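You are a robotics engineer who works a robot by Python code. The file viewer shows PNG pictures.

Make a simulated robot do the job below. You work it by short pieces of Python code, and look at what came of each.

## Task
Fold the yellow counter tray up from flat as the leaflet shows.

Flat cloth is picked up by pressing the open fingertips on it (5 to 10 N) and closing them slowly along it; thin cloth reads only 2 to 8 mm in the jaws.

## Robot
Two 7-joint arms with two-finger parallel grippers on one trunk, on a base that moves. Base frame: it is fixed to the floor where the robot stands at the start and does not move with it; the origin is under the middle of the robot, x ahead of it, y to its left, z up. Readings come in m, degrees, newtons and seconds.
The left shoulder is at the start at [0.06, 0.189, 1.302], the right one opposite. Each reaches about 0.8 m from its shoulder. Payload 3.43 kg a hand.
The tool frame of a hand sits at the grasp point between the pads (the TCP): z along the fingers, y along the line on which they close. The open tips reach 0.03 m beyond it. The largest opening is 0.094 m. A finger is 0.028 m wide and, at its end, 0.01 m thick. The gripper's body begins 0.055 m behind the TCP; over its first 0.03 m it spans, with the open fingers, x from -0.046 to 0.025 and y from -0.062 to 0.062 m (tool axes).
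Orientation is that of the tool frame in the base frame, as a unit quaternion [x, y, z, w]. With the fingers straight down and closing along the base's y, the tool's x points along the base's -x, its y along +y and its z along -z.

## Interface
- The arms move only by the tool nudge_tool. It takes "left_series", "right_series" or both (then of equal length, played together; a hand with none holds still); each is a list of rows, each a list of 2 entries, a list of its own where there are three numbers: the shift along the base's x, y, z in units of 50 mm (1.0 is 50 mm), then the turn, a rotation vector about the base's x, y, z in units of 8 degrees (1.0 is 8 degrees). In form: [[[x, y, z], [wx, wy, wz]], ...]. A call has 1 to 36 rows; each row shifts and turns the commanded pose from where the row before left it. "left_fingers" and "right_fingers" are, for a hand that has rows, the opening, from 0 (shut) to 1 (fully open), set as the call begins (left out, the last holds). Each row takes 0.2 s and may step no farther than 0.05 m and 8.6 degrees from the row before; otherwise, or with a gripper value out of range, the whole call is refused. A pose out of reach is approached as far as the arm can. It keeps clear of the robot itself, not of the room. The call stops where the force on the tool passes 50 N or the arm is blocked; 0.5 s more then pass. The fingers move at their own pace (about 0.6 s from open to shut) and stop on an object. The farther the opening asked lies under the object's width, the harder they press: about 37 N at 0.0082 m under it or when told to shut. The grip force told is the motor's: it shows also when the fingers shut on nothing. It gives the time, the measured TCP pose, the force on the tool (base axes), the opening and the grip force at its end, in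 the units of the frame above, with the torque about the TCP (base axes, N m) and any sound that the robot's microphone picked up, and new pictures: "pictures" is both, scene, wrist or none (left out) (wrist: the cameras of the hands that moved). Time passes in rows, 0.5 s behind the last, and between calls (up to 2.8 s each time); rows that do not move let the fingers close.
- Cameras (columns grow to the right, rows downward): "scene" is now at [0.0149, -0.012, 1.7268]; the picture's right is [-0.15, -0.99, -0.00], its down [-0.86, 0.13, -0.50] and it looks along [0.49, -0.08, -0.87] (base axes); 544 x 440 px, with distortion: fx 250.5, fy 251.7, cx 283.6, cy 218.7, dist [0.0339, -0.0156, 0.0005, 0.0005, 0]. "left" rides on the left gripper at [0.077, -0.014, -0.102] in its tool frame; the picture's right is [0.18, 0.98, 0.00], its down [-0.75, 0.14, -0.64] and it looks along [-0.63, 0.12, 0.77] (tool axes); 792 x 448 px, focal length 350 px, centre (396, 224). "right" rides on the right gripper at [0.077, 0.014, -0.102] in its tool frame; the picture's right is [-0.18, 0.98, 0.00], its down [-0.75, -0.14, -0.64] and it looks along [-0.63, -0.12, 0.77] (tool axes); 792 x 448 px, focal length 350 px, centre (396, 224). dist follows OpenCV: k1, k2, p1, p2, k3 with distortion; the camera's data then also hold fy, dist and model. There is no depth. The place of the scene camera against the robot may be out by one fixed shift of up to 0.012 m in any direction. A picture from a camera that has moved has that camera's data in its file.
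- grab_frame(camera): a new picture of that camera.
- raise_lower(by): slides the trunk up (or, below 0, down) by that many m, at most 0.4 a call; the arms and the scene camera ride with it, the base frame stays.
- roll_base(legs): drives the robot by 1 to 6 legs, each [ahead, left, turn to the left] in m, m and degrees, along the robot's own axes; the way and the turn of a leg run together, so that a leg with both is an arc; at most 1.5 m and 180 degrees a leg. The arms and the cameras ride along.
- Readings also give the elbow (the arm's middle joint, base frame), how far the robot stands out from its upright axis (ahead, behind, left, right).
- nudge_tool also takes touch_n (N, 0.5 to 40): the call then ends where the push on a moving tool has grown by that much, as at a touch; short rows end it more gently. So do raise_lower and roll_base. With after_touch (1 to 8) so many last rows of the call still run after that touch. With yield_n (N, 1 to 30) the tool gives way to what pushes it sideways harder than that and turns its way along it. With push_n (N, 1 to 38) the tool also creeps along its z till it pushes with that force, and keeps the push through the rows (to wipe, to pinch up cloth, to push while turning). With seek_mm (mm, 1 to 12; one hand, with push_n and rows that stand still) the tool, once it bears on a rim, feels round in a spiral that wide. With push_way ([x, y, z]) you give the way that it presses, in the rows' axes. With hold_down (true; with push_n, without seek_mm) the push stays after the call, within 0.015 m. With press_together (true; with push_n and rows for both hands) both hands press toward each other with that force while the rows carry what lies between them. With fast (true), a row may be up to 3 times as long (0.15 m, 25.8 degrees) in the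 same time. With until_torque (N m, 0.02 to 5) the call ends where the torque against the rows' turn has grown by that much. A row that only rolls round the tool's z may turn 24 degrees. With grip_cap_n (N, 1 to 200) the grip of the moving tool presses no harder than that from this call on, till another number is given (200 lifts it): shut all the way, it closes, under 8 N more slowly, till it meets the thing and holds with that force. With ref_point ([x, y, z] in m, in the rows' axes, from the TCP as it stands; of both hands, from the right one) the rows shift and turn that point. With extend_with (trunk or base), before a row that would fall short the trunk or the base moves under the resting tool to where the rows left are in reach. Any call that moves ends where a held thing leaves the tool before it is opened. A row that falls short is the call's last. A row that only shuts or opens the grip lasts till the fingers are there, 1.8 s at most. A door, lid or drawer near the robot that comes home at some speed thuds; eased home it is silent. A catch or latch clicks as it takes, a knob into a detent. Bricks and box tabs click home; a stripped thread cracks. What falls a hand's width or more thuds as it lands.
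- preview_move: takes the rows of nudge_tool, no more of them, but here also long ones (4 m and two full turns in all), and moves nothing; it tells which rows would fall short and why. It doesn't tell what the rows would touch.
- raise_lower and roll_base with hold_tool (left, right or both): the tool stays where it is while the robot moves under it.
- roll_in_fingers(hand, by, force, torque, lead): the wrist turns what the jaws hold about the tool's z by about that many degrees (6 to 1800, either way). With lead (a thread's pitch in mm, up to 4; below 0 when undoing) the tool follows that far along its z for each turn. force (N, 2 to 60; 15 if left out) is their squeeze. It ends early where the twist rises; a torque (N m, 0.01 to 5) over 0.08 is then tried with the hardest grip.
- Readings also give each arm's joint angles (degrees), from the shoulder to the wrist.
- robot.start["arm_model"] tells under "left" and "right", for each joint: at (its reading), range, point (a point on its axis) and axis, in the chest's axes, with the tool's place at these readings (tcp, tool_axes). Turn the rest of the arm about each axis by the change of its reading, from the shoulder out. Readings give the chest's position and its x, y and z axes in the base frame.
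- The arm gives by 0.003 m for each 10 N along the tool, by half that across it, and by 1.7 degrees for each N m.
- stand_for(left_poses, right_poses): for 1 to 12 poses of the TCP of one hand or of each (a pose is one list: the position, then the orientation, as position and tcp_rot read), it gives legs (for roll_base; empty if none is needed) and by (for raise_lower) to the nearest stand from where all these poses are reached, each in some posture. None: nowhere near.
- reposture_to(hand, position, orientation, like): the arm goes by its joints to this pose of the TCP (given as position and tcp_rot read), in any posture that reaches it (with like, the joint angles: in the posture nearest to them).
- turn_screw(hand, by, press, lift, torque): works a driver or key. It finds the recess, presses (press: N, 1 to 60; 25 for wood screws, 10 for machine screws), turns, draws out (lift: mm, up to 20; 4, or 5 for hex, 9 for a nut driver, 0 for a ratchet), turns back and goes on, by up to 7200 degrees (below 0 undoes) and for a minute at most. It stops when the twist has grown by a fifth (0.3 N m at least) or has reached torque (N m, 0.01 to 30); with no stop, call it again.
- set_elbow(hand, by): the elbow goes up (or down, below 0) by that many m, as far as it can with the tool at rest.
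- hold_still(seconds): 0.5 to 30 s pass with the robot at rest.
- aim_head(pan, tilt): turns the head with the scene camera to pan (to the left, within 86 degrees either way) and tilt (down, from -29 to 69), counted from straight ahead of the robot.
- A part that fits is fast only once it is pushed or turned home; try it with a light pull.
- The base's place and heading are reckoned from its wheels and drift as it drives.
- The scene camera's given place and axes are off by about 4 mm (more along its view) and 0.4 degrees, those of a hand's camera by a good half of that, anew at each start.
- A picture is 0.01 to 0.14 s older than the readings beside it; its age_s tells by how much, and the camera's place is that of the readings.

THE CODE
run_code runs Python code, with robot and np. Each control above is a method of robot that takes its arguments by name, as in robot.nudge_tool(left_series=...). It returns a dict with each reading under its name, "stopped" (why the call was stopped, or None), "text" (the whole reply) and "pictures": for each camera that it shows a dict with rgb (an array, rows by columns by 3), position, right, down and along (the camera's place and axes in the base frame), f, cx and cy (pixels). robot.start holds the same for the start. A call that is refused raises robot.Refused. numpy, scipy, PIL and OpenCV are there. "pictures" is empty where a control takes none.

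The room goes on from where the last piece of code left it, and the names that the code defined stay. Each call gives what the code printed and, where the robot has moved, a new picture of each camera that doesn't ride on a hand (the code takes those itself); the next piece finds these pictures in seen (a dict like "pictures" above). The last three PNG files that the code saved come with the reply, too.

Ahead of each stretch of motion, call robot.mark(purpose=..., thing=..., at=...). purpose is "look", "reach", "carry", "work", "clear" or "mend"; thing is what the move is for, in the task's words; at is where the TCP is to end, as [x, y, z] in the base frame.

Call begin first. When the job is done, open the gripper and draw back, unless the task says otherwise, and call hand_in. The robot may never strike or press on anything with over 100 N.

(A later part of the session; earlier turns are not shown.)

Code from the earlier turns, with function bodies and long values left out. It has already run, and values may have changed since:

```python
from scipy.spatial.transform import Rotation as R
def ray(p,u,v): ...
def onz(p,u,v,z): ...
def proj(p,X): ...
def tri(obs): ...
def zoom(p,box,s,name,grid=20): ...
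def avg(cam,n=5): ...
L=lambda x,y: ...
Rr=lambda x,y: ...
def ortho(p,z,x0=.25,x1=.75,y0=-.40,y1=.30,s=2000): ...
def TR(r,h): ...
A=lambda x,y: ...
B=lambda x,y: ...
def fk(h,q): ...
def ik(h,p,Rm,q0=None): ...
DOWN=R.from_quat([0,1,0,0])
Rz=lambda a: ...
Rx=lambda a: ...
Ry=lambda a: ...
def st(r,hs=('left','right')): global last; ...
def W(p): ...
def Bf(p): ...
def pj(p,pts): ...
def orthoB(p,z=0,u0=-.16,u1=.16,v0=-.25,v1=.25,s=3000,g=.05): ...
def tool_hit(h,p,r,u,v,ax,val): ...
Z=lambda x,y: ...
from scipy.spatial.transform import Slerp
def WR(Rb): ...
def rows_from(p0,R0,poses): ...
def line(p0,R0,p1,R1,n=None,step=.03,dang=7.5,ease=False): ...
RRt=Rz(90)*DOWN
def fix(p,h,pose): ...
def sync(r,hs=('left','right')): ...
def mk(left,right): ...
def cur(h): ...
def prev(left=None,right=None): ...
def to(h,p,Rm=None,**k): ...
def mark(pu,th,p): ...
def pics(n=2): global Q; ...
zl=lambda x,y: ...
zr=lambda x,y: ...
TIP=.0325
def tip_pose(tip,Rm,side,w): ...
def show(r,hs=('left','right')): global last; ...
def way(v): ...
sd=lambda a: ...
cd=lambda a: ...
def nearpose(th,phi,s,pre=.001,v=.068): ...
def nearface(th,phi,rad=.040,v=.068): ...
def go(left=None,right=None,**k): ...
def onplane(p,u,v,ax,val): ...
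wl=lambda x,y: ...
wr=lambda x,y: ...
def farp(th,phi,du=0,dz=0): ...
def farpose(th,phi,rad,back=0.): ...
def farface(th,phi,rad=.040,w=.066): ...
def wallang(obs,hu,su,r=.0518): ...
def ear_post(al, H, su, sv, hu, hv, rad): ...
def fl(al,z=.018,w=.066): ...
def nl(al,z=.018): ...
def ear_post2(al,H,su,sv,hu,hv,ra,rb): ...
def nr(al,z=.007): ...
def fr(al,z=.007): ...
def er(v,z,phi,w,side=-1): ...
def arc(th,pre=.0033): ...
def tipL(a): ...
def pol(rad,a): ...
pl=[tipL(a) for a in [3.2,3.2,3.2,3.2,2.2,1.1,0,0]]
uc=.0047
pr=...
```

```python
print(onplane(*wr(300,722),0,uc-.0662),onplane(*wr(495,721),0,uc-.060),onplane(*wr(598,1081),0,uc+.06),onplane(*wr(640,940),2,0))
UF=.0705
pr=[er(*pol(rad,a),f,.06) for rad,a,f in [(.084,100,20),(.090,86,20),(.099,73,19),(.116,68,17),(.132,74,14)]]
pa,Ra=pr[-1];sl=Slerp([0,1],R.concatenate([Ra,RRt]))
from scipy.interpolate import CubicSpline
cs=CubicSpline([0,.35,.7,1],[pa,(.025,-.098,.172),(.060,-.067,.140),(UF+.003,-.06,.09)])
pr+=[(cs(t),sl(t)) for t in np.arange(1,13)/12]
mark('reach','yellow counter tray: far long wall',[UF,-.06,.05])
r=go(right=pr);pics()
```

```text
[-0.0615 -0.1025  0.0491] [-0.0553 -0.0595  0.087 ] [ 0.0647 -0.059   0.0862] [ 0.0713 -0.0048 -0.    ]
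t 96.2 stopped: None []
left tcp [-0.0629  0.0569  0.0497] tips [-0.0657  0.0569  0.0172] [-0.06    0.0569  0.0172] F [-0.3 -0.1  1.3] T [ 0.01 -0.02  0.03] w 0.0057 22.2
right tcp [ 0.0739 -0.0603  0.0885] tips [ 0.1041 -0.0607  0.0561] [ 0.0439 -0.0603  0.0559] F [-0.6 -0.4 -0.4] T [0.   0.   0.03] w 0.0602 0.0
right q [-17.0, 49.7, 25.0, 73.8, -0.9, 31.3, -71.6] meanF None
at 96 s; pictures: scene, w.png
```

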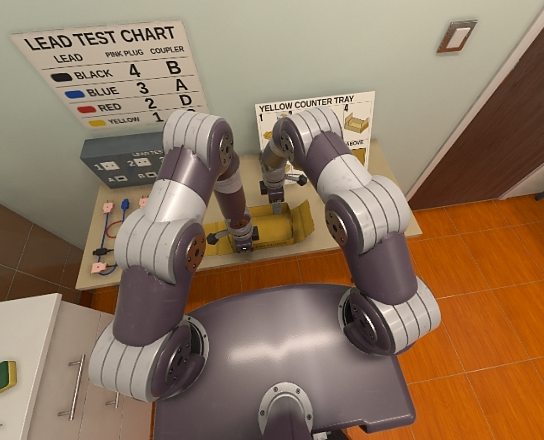

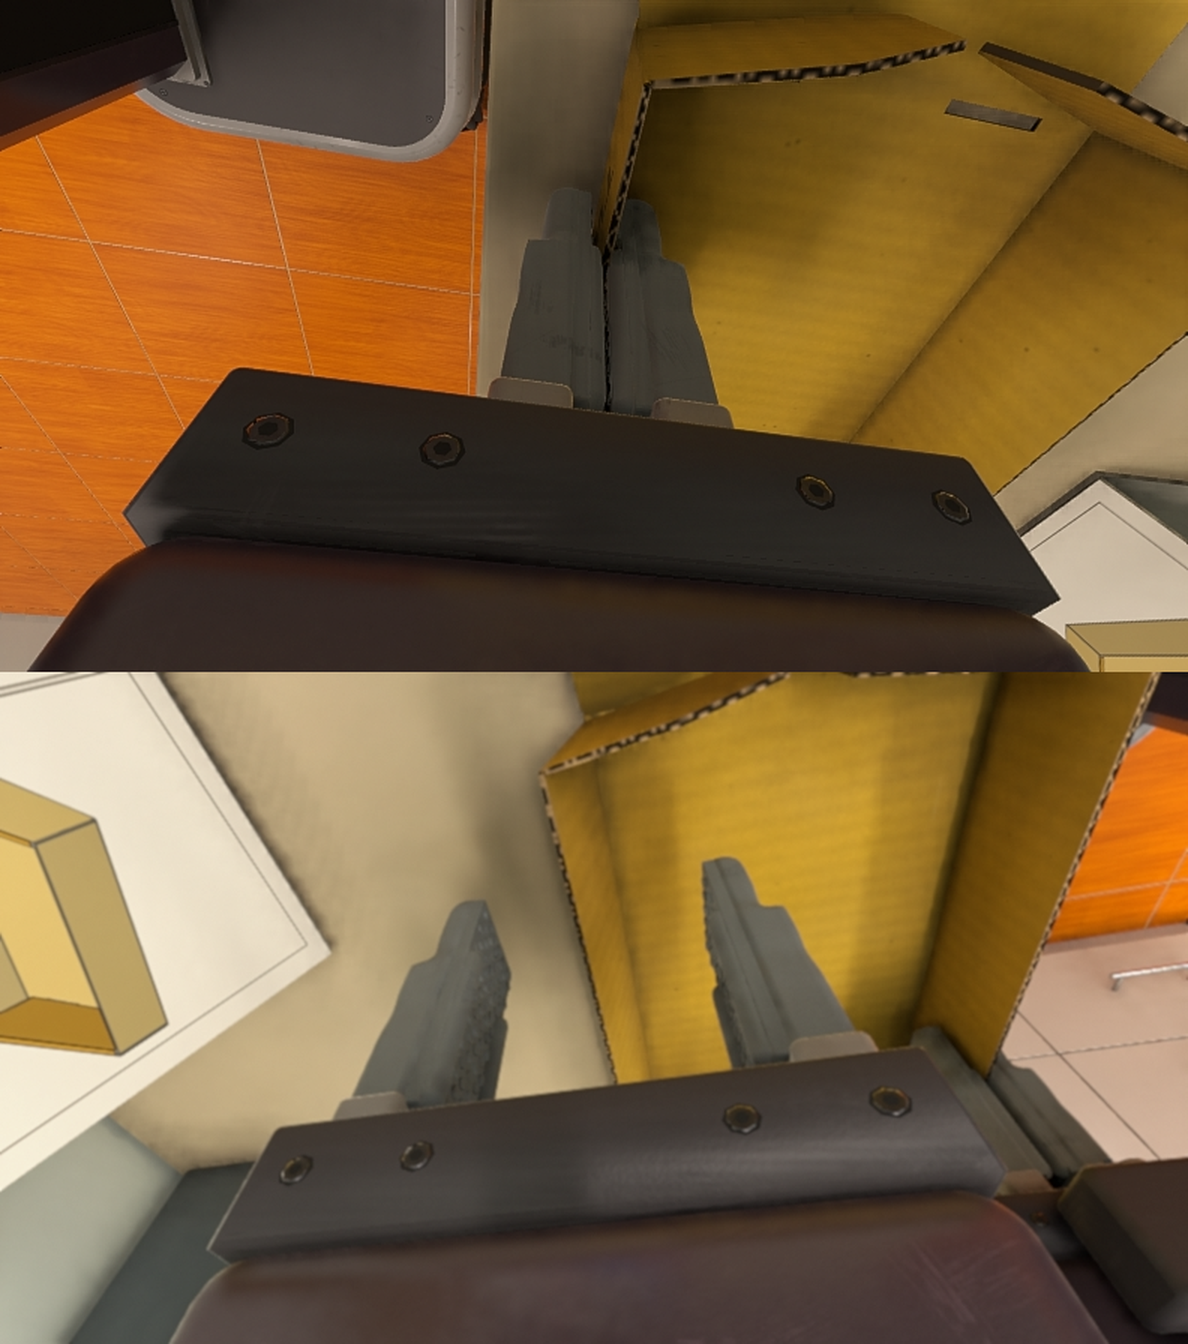

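```python
a=onplane(*wr(600,790),2,0);b=onplane(*wr(645,1060),2,0);print(a,b,onplane(*wr(992,690),2,0),onplane(*wr(918,1020),2,0),onplane(*wl(1088,136),2,0),onplane(*wl(852,438),2,0),onplane(*wr(543,774),1,-.102))
zoom(Q['scene'],(190,180,340,270),8,'a.png')
UF=.0712
r=go(right=to('right',[UF,-.06,.0495],Rz(.2)*RRt,n=3))
r=go(right=[cur('right')],rw=0,grip_cap_n=25);pics()
```

```text
[ 0.0698 -0.0795  0.    ] [0.0713 0.0576 0.    ] [-0.0576 -0.0863  0.    ] [-0.062   0.0552  0.    ] [0.0676 0.1032 0.    ] [ 0.068  -0.0296  0.    ] [ 0.0807 -0.102   0.0527]
t 97.3 stopped: None []
left tcp [-0.0628  0.0569  0.0497] tips [-0.0656  0.0569  0.0172] [-0.0599  0.0569  0.0172] F [0.  0.6 1.6] T [ 0.07 -0.03  0.02] w 0.0057 22.0
right tcp [ 0.071  -0.0605  0.0488] tips [ 0.1011 -0.0608  0.0164] [ 0.0409 -0.0605  0.0162] F [-0.   0.1  0.7] T [-0.01 -0.01  0.  ] w 0.0602 0.3
right q [-17.0, 55.4, 25.8, 70.5, -1.0, 28.2, -71.4] meanF None
t 99.8 stopped: None []
left tcp [-0.0629  0.0568  0.0497] tips [-0.0657  0.0567  0.0172] [-0.06    0.0567  0.0172] F [-0.1 -0.7  1.2] T [ 0.09 -0.03 -0.06] w 0.0057 21.9
right tcp [ 0.0706 -0.0614  0.0496] tips [ 0.0734 -0.0616  0.0171] [ 0.068  -0.0616  0.0171] F [-0.2 -0.8  0.3] T [-0.05  0.05  0.04] w 0.0054 22.8
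right q [-17.0, 55.2, 25.8, 70.6, -1.0, 28.2, -71.6] meanF [0.17 0.08 0.24]
at 100 s; pictures: scene, a.png, w.png
```

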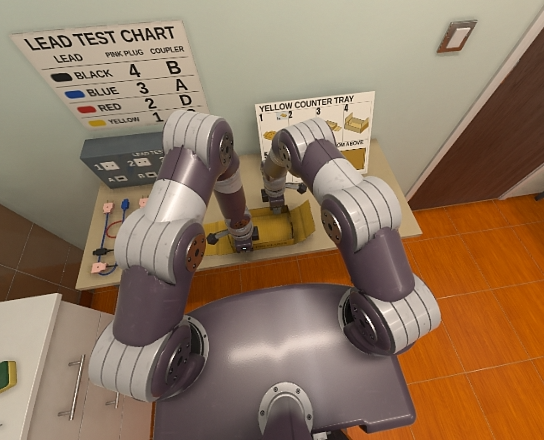

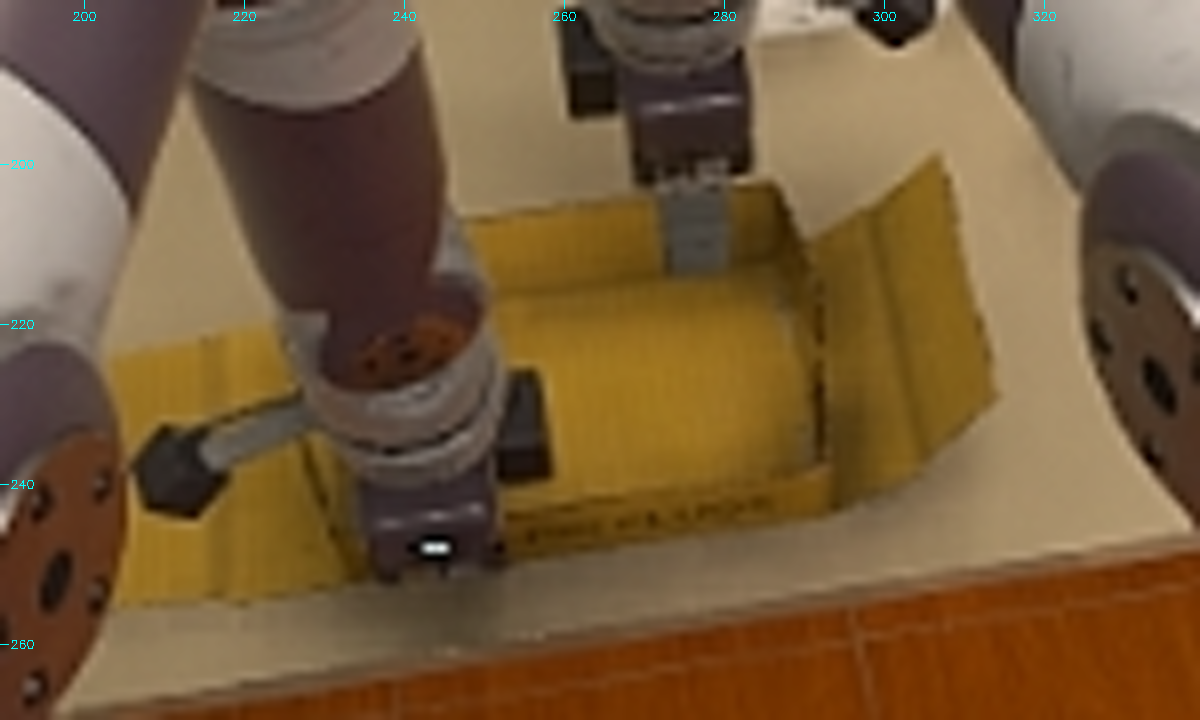

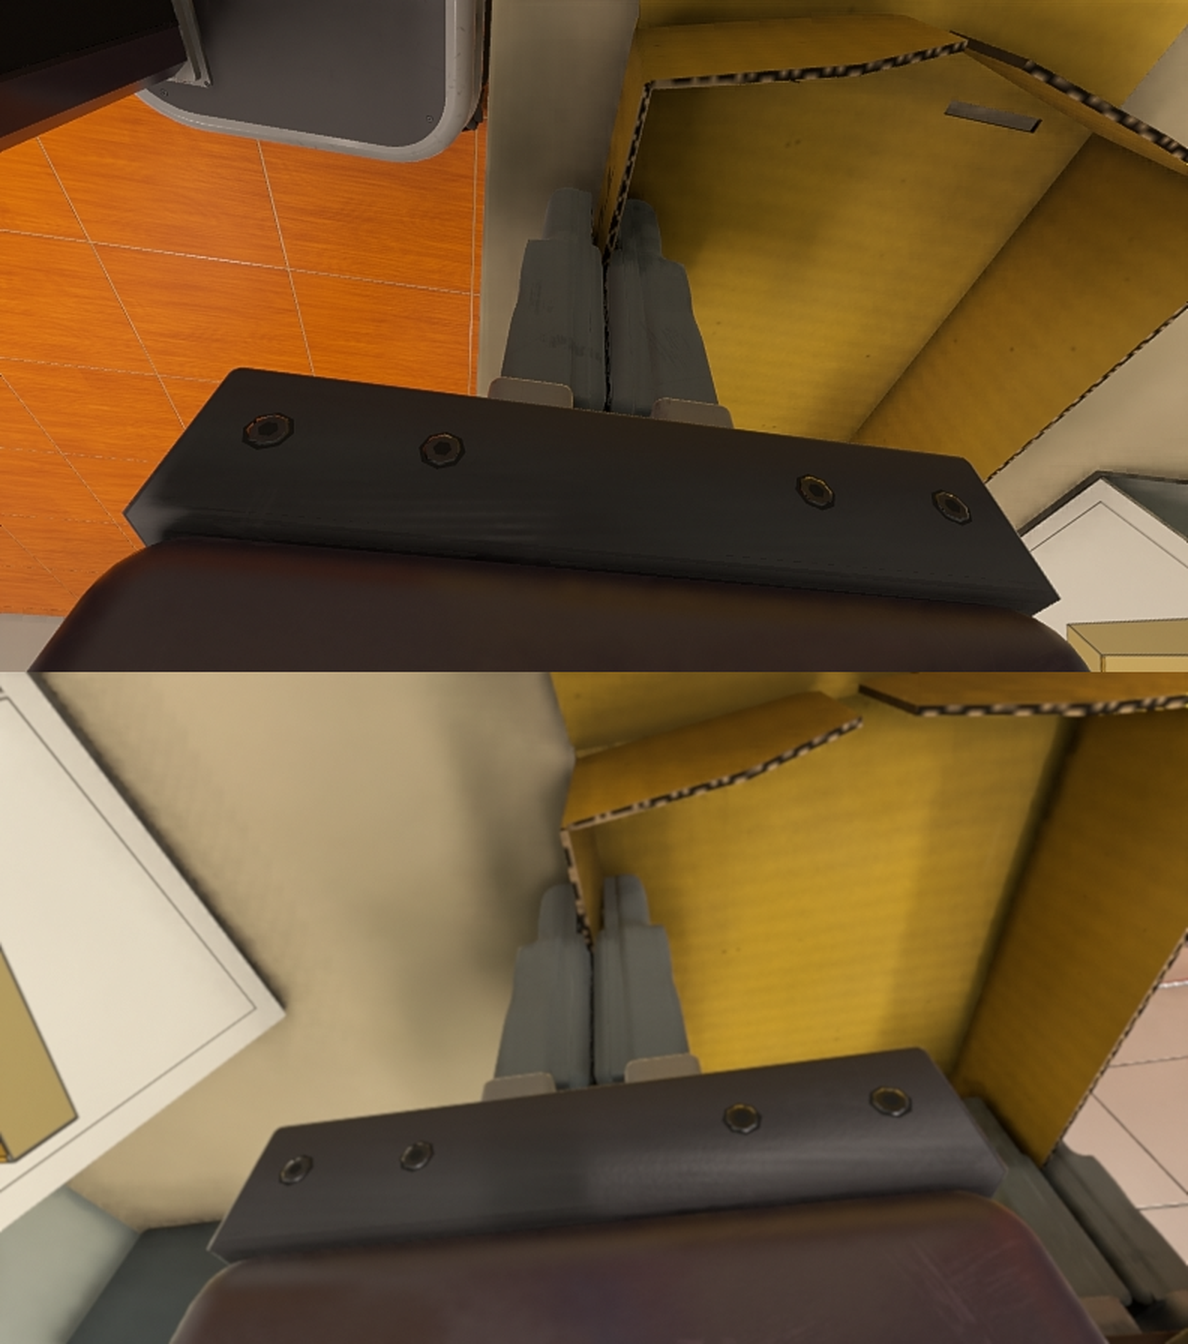

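```python
UC=.004
def el(x,z,phi,w,off=0.):
    # pose of left hand with the inner finger's pad edge (off=0) or heel (off=.0105) at (v=x, z)
    Rm=Rx(-phi)*DOWN;return np.array([UC,x,z])-Rm.apply([0,-w/2-off,TIP]),Rm
p0,R0=cur('left')
pe,Re=el(.224,.0105,25,0,.0105)
pl1=[(p0+[0,0,.004],R0),(p0+[0,.001,.026],R0),(p0+[.002,.006,.052],R0)]
sl=Slerp([0,1],R.concatenate([R0,Re]));cs=CubicSpline([0,.3,.7,1],[pl1[-1][0],(-.035,.125,.116),(-.002,.218,.088),pe])
pl2=[(cs(t),sl(t)) for t in np.arange(1,13)/12]
prev(pl1+pl2)
mark('clear','yellow counter tray: near long wall',pl1[-1][0])
r=go(left=pl1,lw=.04)
pR0,RR0=cur('right');pivR=np.array([0,-.1035,-.0016])
def tipR(a): return pivR+Rx(a).apply(pR0-pivR),Rx(a)*RR0
mark('reach','yellow counter tray: left end wall',pe)
r=go(left=pl2,right=[tipR(0)]*8+[tipR(a) for a in (1,2.2,3.5,4.7)],lw=0);pics()
```

```text
every row is in reach
t 101.5 stopped: None []
left tcp [-0.0622  0.0604  0.101 ] tips [-0.0821  0.0604  0.0685] [-0.0425  0.0604  0.0685] F [-0.4  0.2  0.9] T [ 0.05 -0.    0.01] w 0.0396 0.1
right tcp [ 0.0709 -0.0611  0.0493] tips [ 0.0736 -0.0613  0.0168] [ 0.0682 -0.0613  0.0168] F [0.7 0.4 2.2] T [0.18 0.04 0.01] w 0.0054 23.1
left q [-22.5, 55.0, -9.1, 129.3, 0.5, 4.6, -68.4] meanF None
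t 104.8 stopped: None []
left tcp [0.0052 0.2469 0.0361] tips [0.0053 0.2332 0.0066] [0.0053 0.2332 0.0066] F [0.8 0.2 0.7] T [-0.01  0.02 -0.01] w 0.0 28.8
right tcp [ 0.0712 -0.0645  0.0525] tips [ 0.074  -0.0622  0.0201] [ 0.0686 -0.0622  0.0201] F [-0.2  0.4  0.6] T [-0.04  0.02  0.03] w 0.0054 22.8
left q [21.5, 72.2, -7.0, 103.9, 50.5, 30.4, -70.4] meanF None
right q [-14.4, 53.8, 27.0, 71.7, 9.2, 26.5, -83.3] meanF None
at 105 s; pictures: scene, w.png
```

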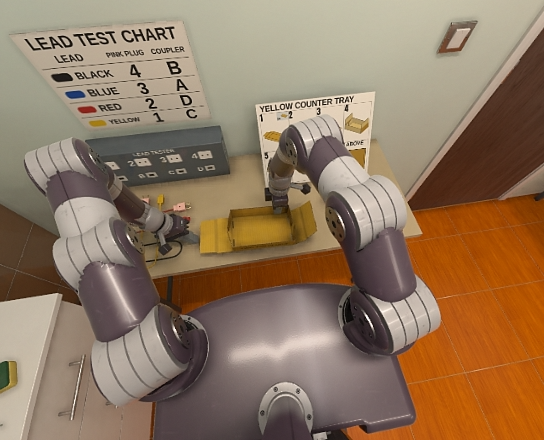

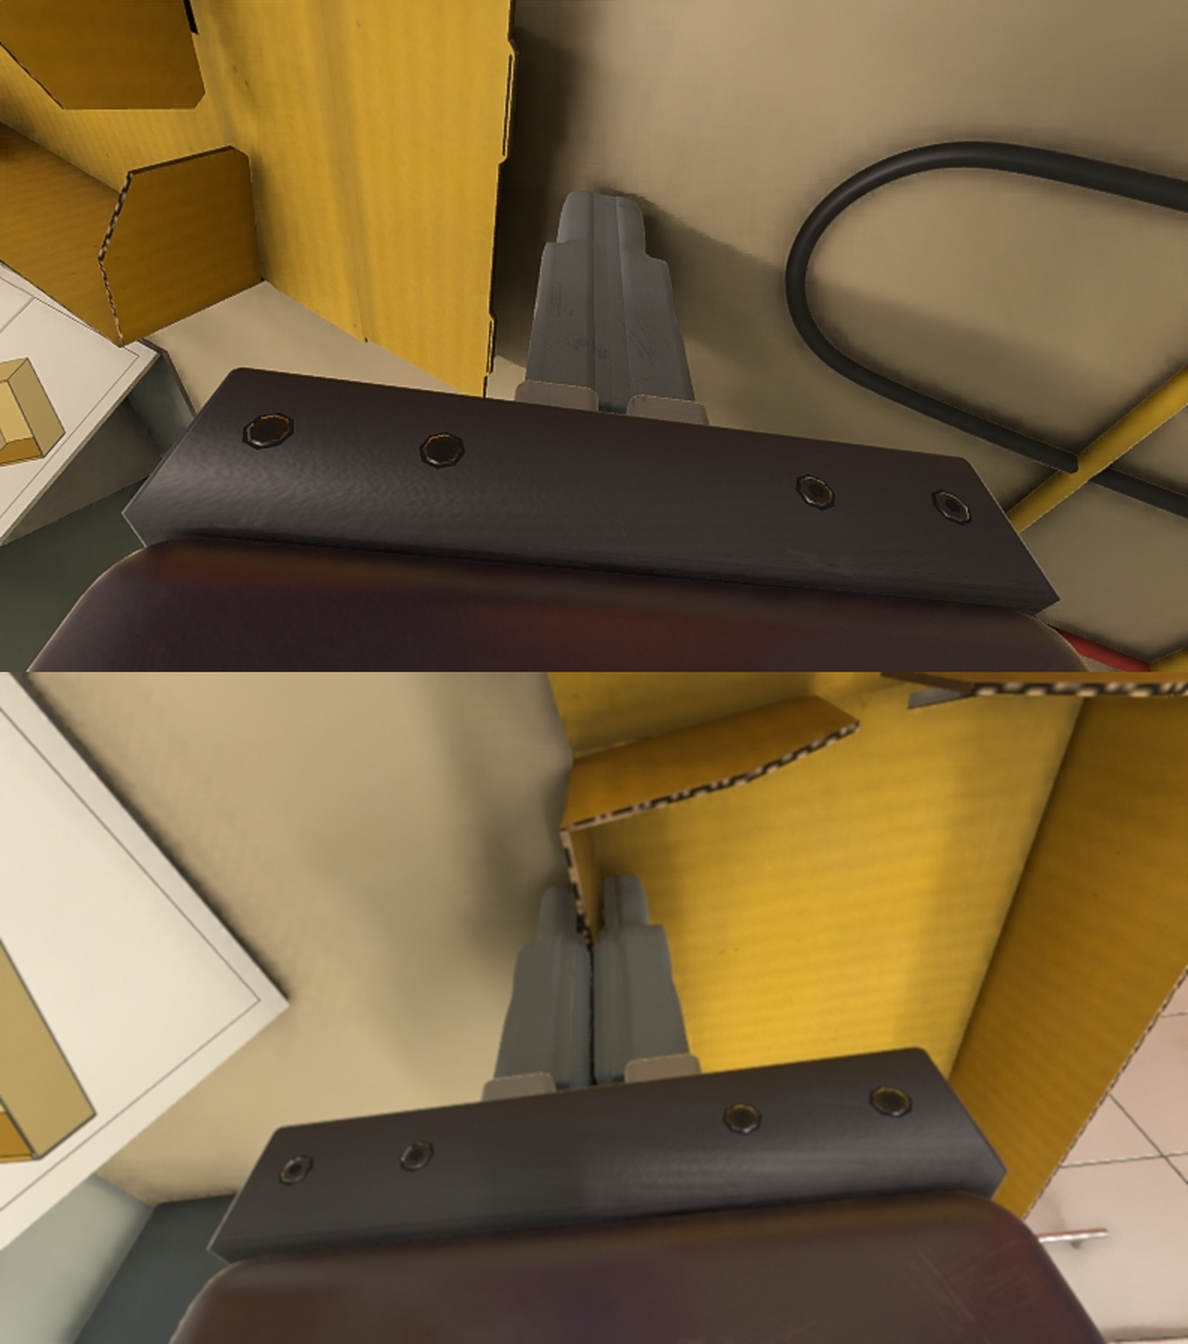

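```python
for z in [.018,.023,.028]: print(z,[onplane(*wl(*q),2,z) for q in [(510,38),(499,163),(489,312),(484,392)]])
print(onplane(*wl(264,280),0,.0705),onplane(*wl(367,342),0,.0712))
```

```text
0.018 [array([-0.0393,  0.2089,  0.018 ]), array([-0.0107,  0.2082,  0.018 ]), array([0.0375, 0.2082, 0.018 ]), array([0.0738, 0.2084, 0.018 ])]
0.023 [array([-0.0405,  0.2119,  0.023 ]), array([-0.0132,  0.2112,  0.023 ]), array([0.0329, 0.2113, 0.023 ]), array([0.0675, 0.2114, 0.023 ])]
0.028 [array([-0.0417,  0.2149,  0.028 ]), array([-0.0157,  0.2143,  0.028 ]), array([0.0282, 0.2143, 0.028 ]), array([0.0613, 0.2144, 0.028 ])]
[0.0705 0.1075 0.0192] [0.0712 0.1616 0.0233]
at 105 s; pictures: none, as the robot has not moved
```

```python
UC=.005
pl=[el(x,z,f,0,.0105) for x,z,f in [(.214,.0115,26),(.206,.0115,27),(.2025,.013,28),(.199,.021,28),(.193,.033,28),(.185,.046,27),(.175,.057,25)]]
pr=[tipR(a) for a in [4.7,4.7,4.7,4,2.6,1.2,0]]
mark('work','yellow counter tray: raise the left end wall',pl[-1][0])
r=go(left=pl,right=pr);pics()
```

```text
t 106.7 stopped: None []
left tcp [0.0046 0.197  0.0814] tips [0.0046 0.1834 0.0519] [0.0046 0.1834 0.0519] F [-0.6  1.8  0.5] T [ 0.01  0.03 -0.04] w 0.0 28.8
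right tcp [ 0.0715 -0.0615  0.0508] tips [ 0.0742 -0.0613  0.0183] [ 0.0685 -0.0612  0.0183] F [ 1.1 -2.1  0.9] T [ 0.25  0.1  -0.1 ] w 0.0057 23.0
left q [14.7, 62.8, -6.0, 111.9, 55.1, 29.5, -67.7] meanF None
right q [-16.7, 55.7, 25.6, 70.3, 1.0, 28.5, -73.5] meanF None
at 107 s; pictures: scene, w.png
```

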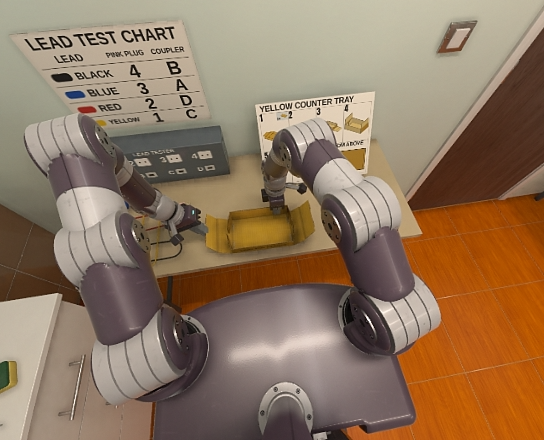

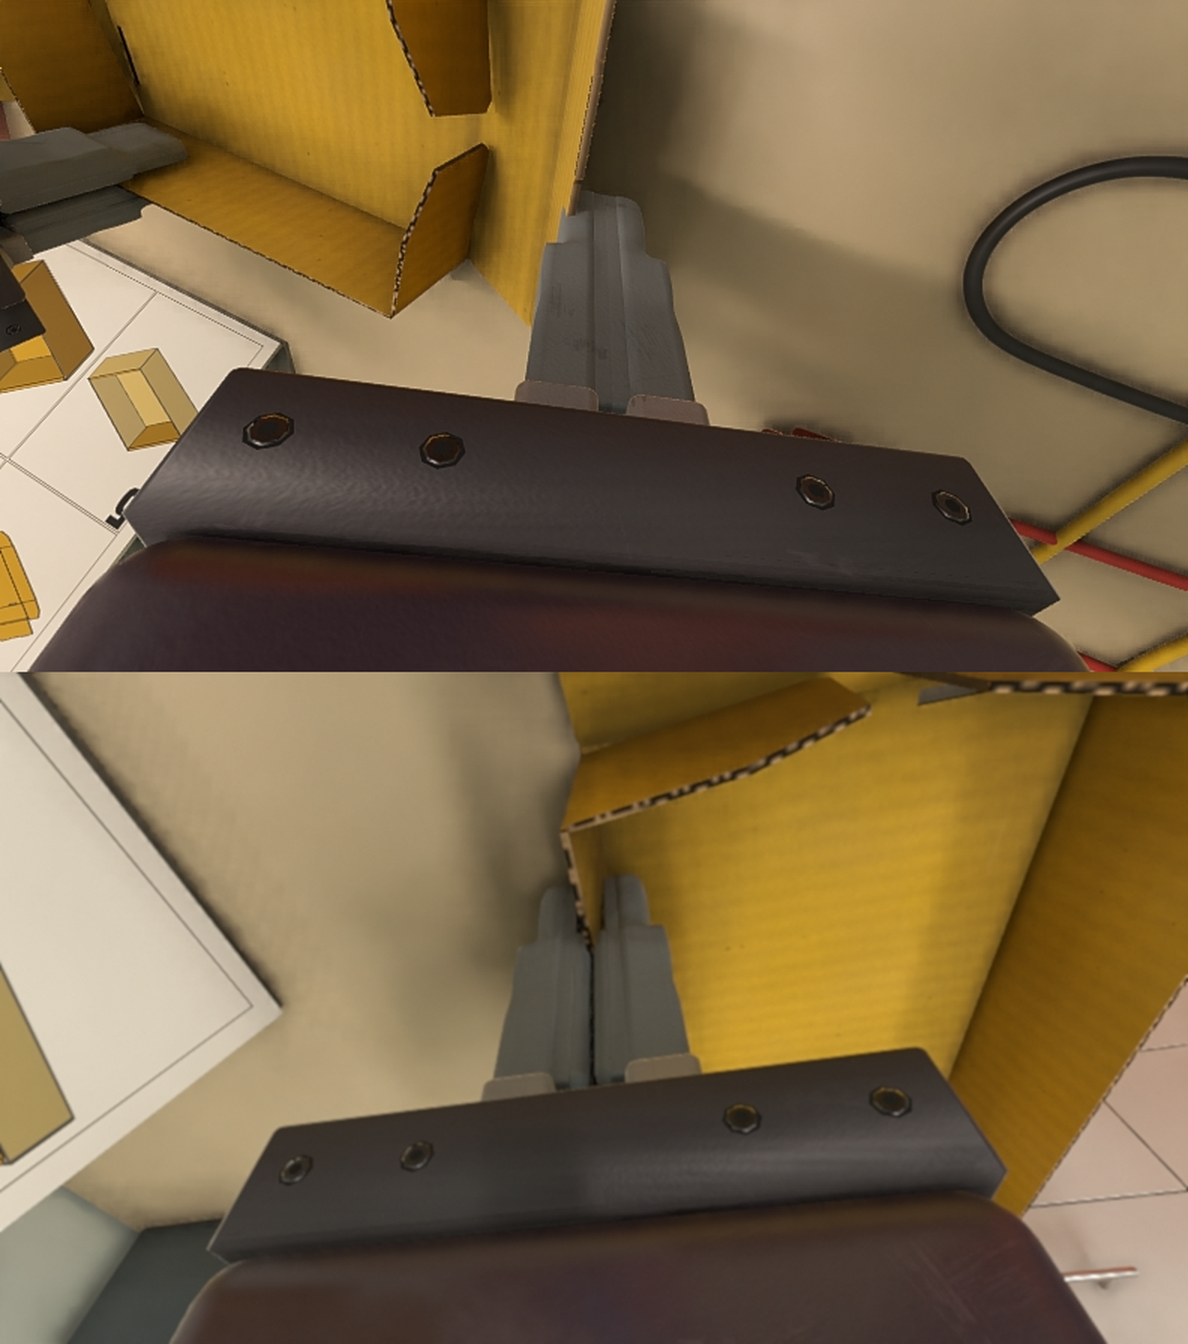

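```python
pl=[el(*pol(rad,a),25,.045,.0105) for rad,a in [(.086,55),(.0845,67),(.083,79),(.081,91),(.079,102),(.077,112)]]
mark('work','yellow counter tray: raise the left end wall',pl[-1][0])
r=go(left=pl,lw=.045);pics();zoom(Q['scene'],(190,180,340,270),8,'a.png')
```

```text
t 108.3 stopped: None []
left tcp [0.0044 0.1189 0.0869] tips [0.0044 0.0849 0.0668] [0.0044 0.1257 0.048 ] F [0.6 1.5 0.2] T [ 0.01 -0.03  0.06] w 0.0449 0.1
right tcp [ 0.0714 -0.0616  0.0485] tips [ 0.0742 -0.0615  0.016 ] [ 0.0686 -0.0615  0.016 ] F [-0.5 -2.1  2.7] T [0.26 0.03 0.14] w 0.0056 22.0
left q [2.8, 60.1, -3.5, 113.8, 67.5, 26.8, -68.6] meanF None
at 108 s; pictures: scene, w.png, a.png
```

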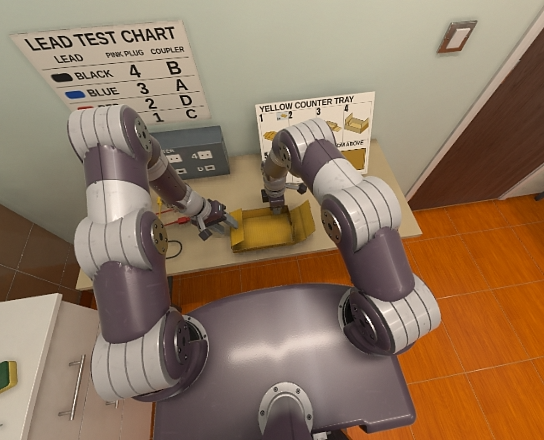

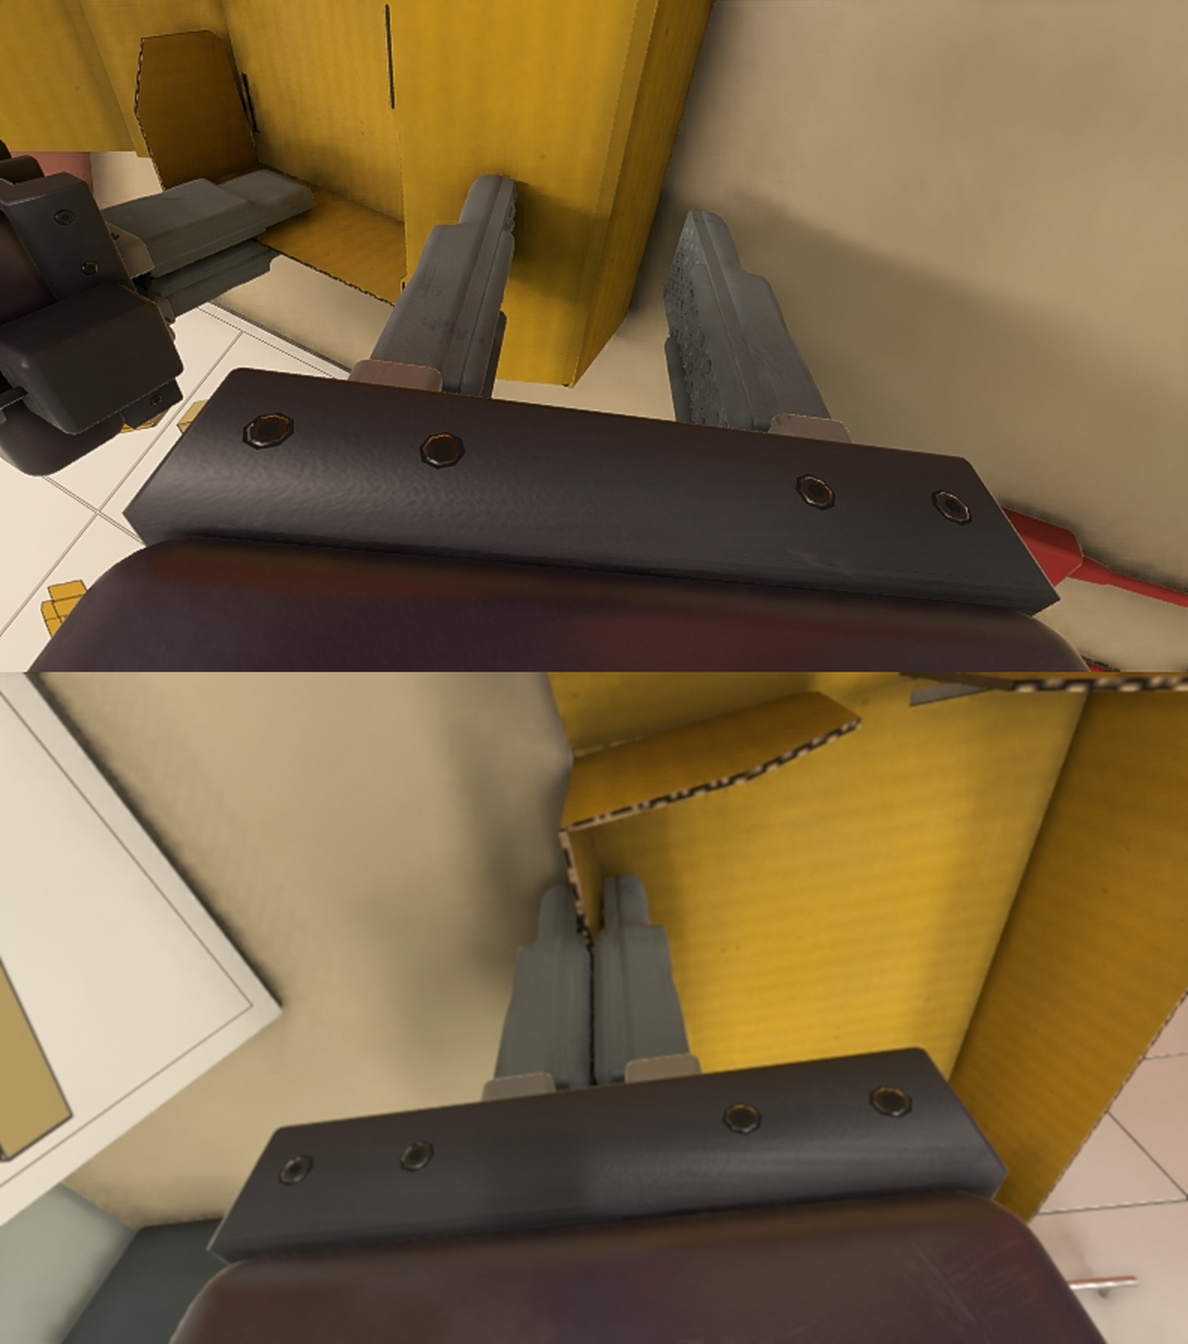

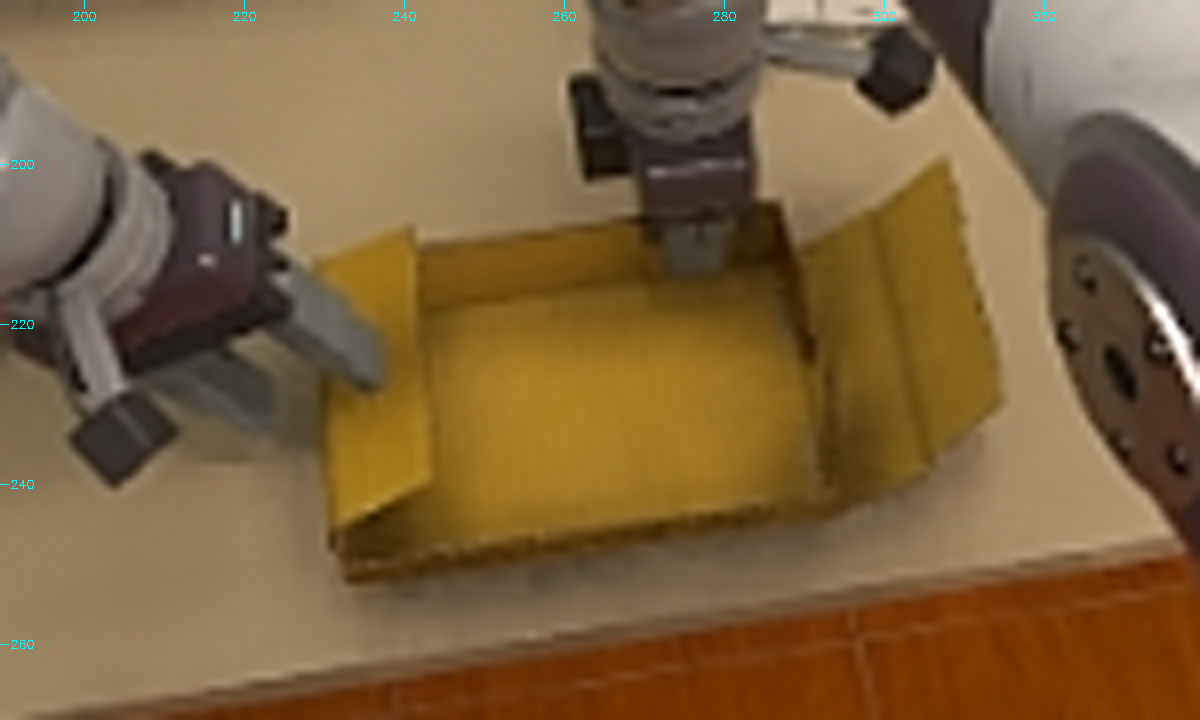

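```python
print('bottom',onplane(*wl(626,316),2,-.001),onplane(*wl(713,2),2,-.001))
print('top',onplane(*wl(574,385),2,.052),onplane(*wl(655,2),2,.052),onplane(*wl(574,385),0,.0712))
for z in [.075,.08,.085]: print(onplane(*wl(400,150),2,z),onplane(*wl(400,120),2,z),onplane(*wl(405,273),2,z))
print(wallang(wr(1115,1072),-.061,-1))
```

```text
bottom [ 0.0693  0.1074 -0.001 ] [-0.0497  0.1065 -0.001 ]
top [0.0673 0.1076 0.052 ] [-0.0518  0.106   0.052 ] [0.0712 0.1065 0.0483]
[-0.008   0.0545  0.075 ] [-0.0158  0.055   0.075 ] [0.0306 0.054  0.075 ]
[-0.0108  0.0589  0.08  ] [-0.0182  0.0593  0.08  ] [0.026  0.0585 0.08  ]
[-0.0135  0.0633  0.085 ] [-0.0206  0.0637  0.085 ] [0.0214 0.0629 0.085 ]
[16.2 85.5]
at 108 s; pictures: none, as the robot has not moved
```

```python
pl=[el(x,z,f,.045) for x,z,f in [(.078,.063,25),(.072,.055,24),(.068,.045,20),(.068,.036,15),(.071,.028,9)]]
mark('work','yellow counter tray: roll the left inner wall down',pl[-1][0])
r=go(left=pl);pics();zoom(Q['scene'],(190,180,340,270),8,'a.png')
```

```text
resync left 0.0079
t 109.8 stopped: None []
left tcp [0.0063 0.0957 0.0639] tips [0.0061 0.0675 0.0359] [0.0063 0.1125 0.0279] F [-3.2  1.1 21.6] T [-0.62  0.18 -0.11] w 0.0457 1.3
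right tcp [ 0.071  -0.0598  0.0493] tips [ 0.0738 -0.06    0.0168] [ 0.0682 -0.0599  0.0168] F [-1.4 -0.6  3.4] T [-0.03  0.03  0.12] w 0.0056 22.6
left q [-8.1, 63.4, -6.4, 113.2, 50.6, 13.2, -42.2] meanF None
at 111 s; pictures: scene, w.png, a.png
```

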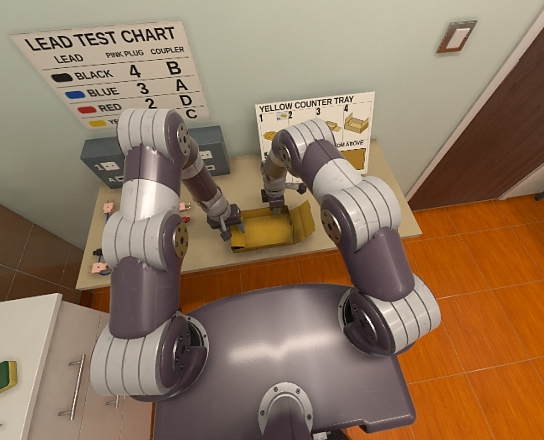

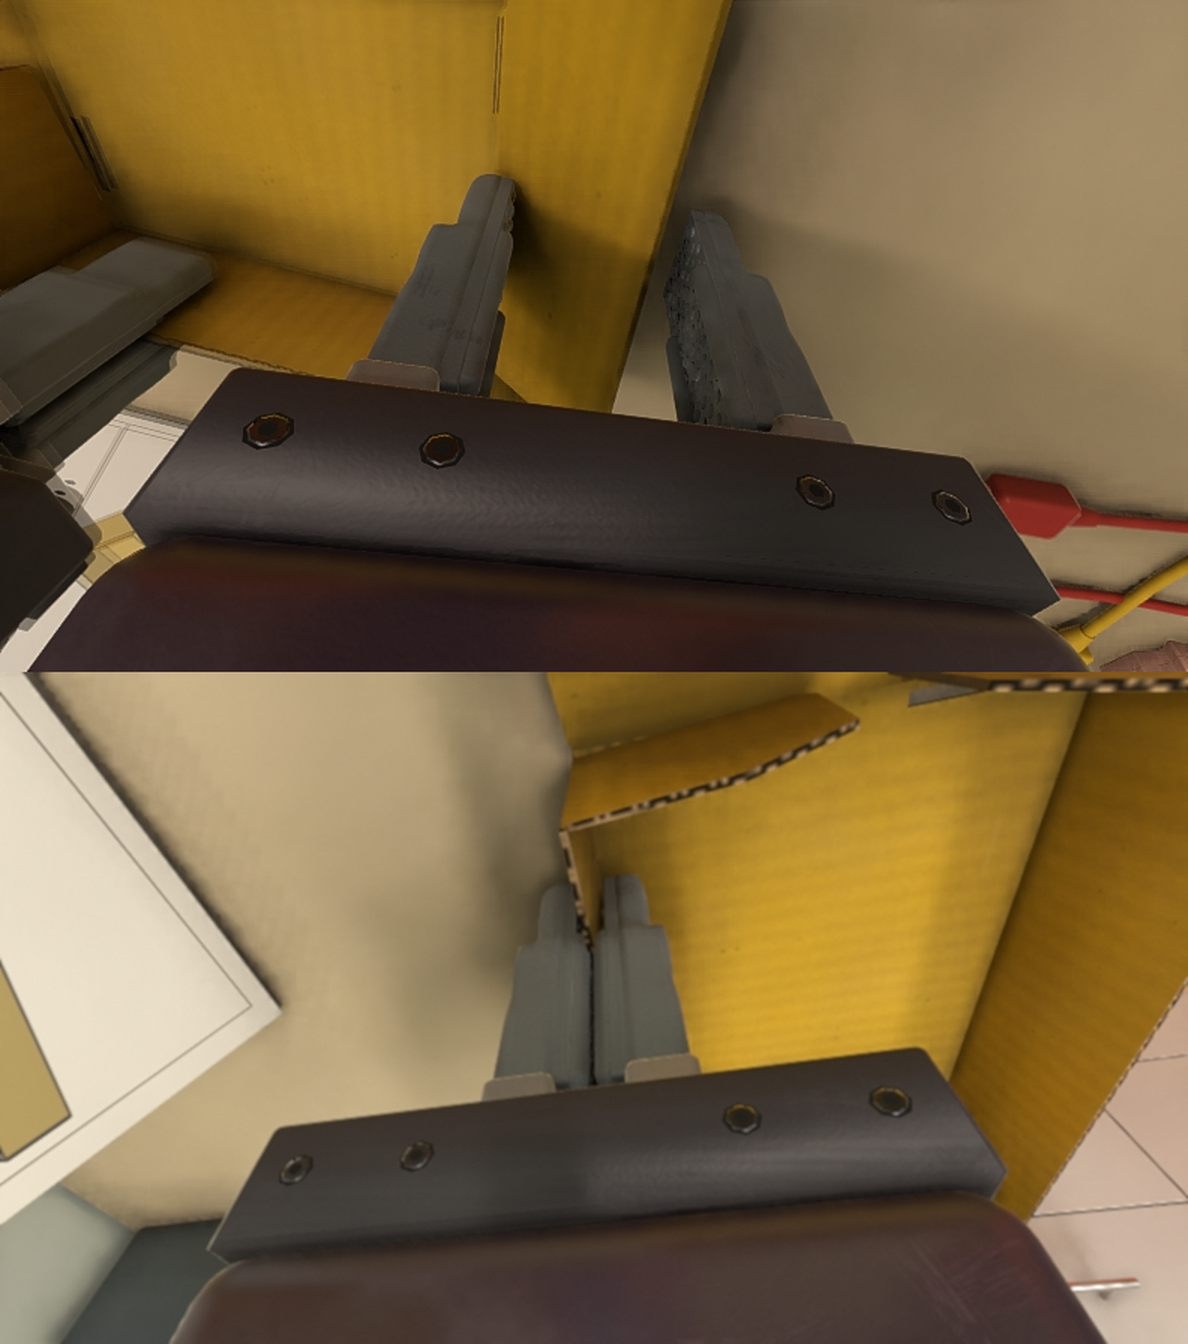

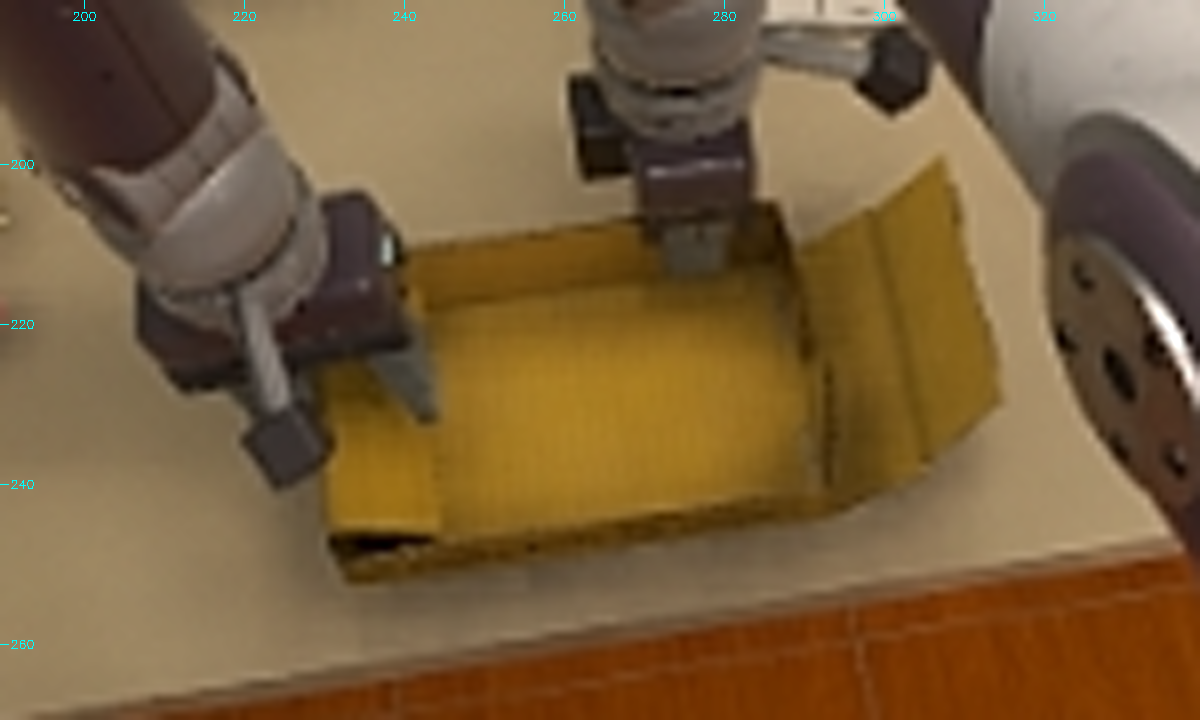

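```python
def enh(p,g=1.6):
    return np.clip(255*(p['rgb']/255.)**(1/g),0,255).astype(np.uint8)
pics(4)
zoom(enh(Q['left']),(230,0,530,290),4,'a.png');zoom(enh(Q['scene'],1.3),(220,200,270,260),18,'b.png',10)
print('top',onplane(*wl(733,2),2,.053),onplane(*wl(613,408),2,.053))
for z in [.025,.03,.035]: print(onplane(*wl(498,140),2,z),onplane(*wl(497,115),2,z),onplane(*wl(503,12),2,z))
for z in [.03,.035,.04,.045]: print(z,onplane(*wl(495,372),2,z),onplane(*wl(530,402),2,z))
print('farwall top',onplane(*wl(200,350),2,.0515),onplane(*wl(290,372),2,.0515),'crease',onplane(*wl(380,293),2,0),onplane(*wl(230,258),2,0))
print(wallang(wr(1112,1072),-.061,-1))
```

```text
top [-0.0555  0.1068  0.053 ] [0.0487 0.1073 0.053 ]
[-0.0109  0.0588  0.025 ] [-0.0174  0.0581  0.025 ] [-0.0409  0.058   0.025 ]
[-0.0129  0.0603  0.03  ] [-0.0191  0.0596  0.03  ] [-0.0417  0.0595  0.03  ]
[-0.0149  0.0618  0.035 ] [-0.0208  0.0611  0.035 ] [-0.0426  0.061   0.035 ]
0.03 [0.07   0.0647 0.03  ] [0.0807 0.0788 0.03  ]
0.035 [0.0649 0.066  0.035 ] [0.0752 0.0796 0.035 ]
0.04 [0.0598 0.0674 0.04  ] [0.0697 0.0804 0.04  ]
0.045 [0.0547 0.0687 0.045 ] [0.0642 0.0812 0.045 ]
farwall top [ 0.0731 -0.0303  0.0515] [0.0723 0.0013 0.0515] crease [0.073  0.0062 0.    ] [ 0.0749 -0.0587  0.    ]
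[15.4 85.4]
at 111 s; pictures: w.png, a.png, b.png
```

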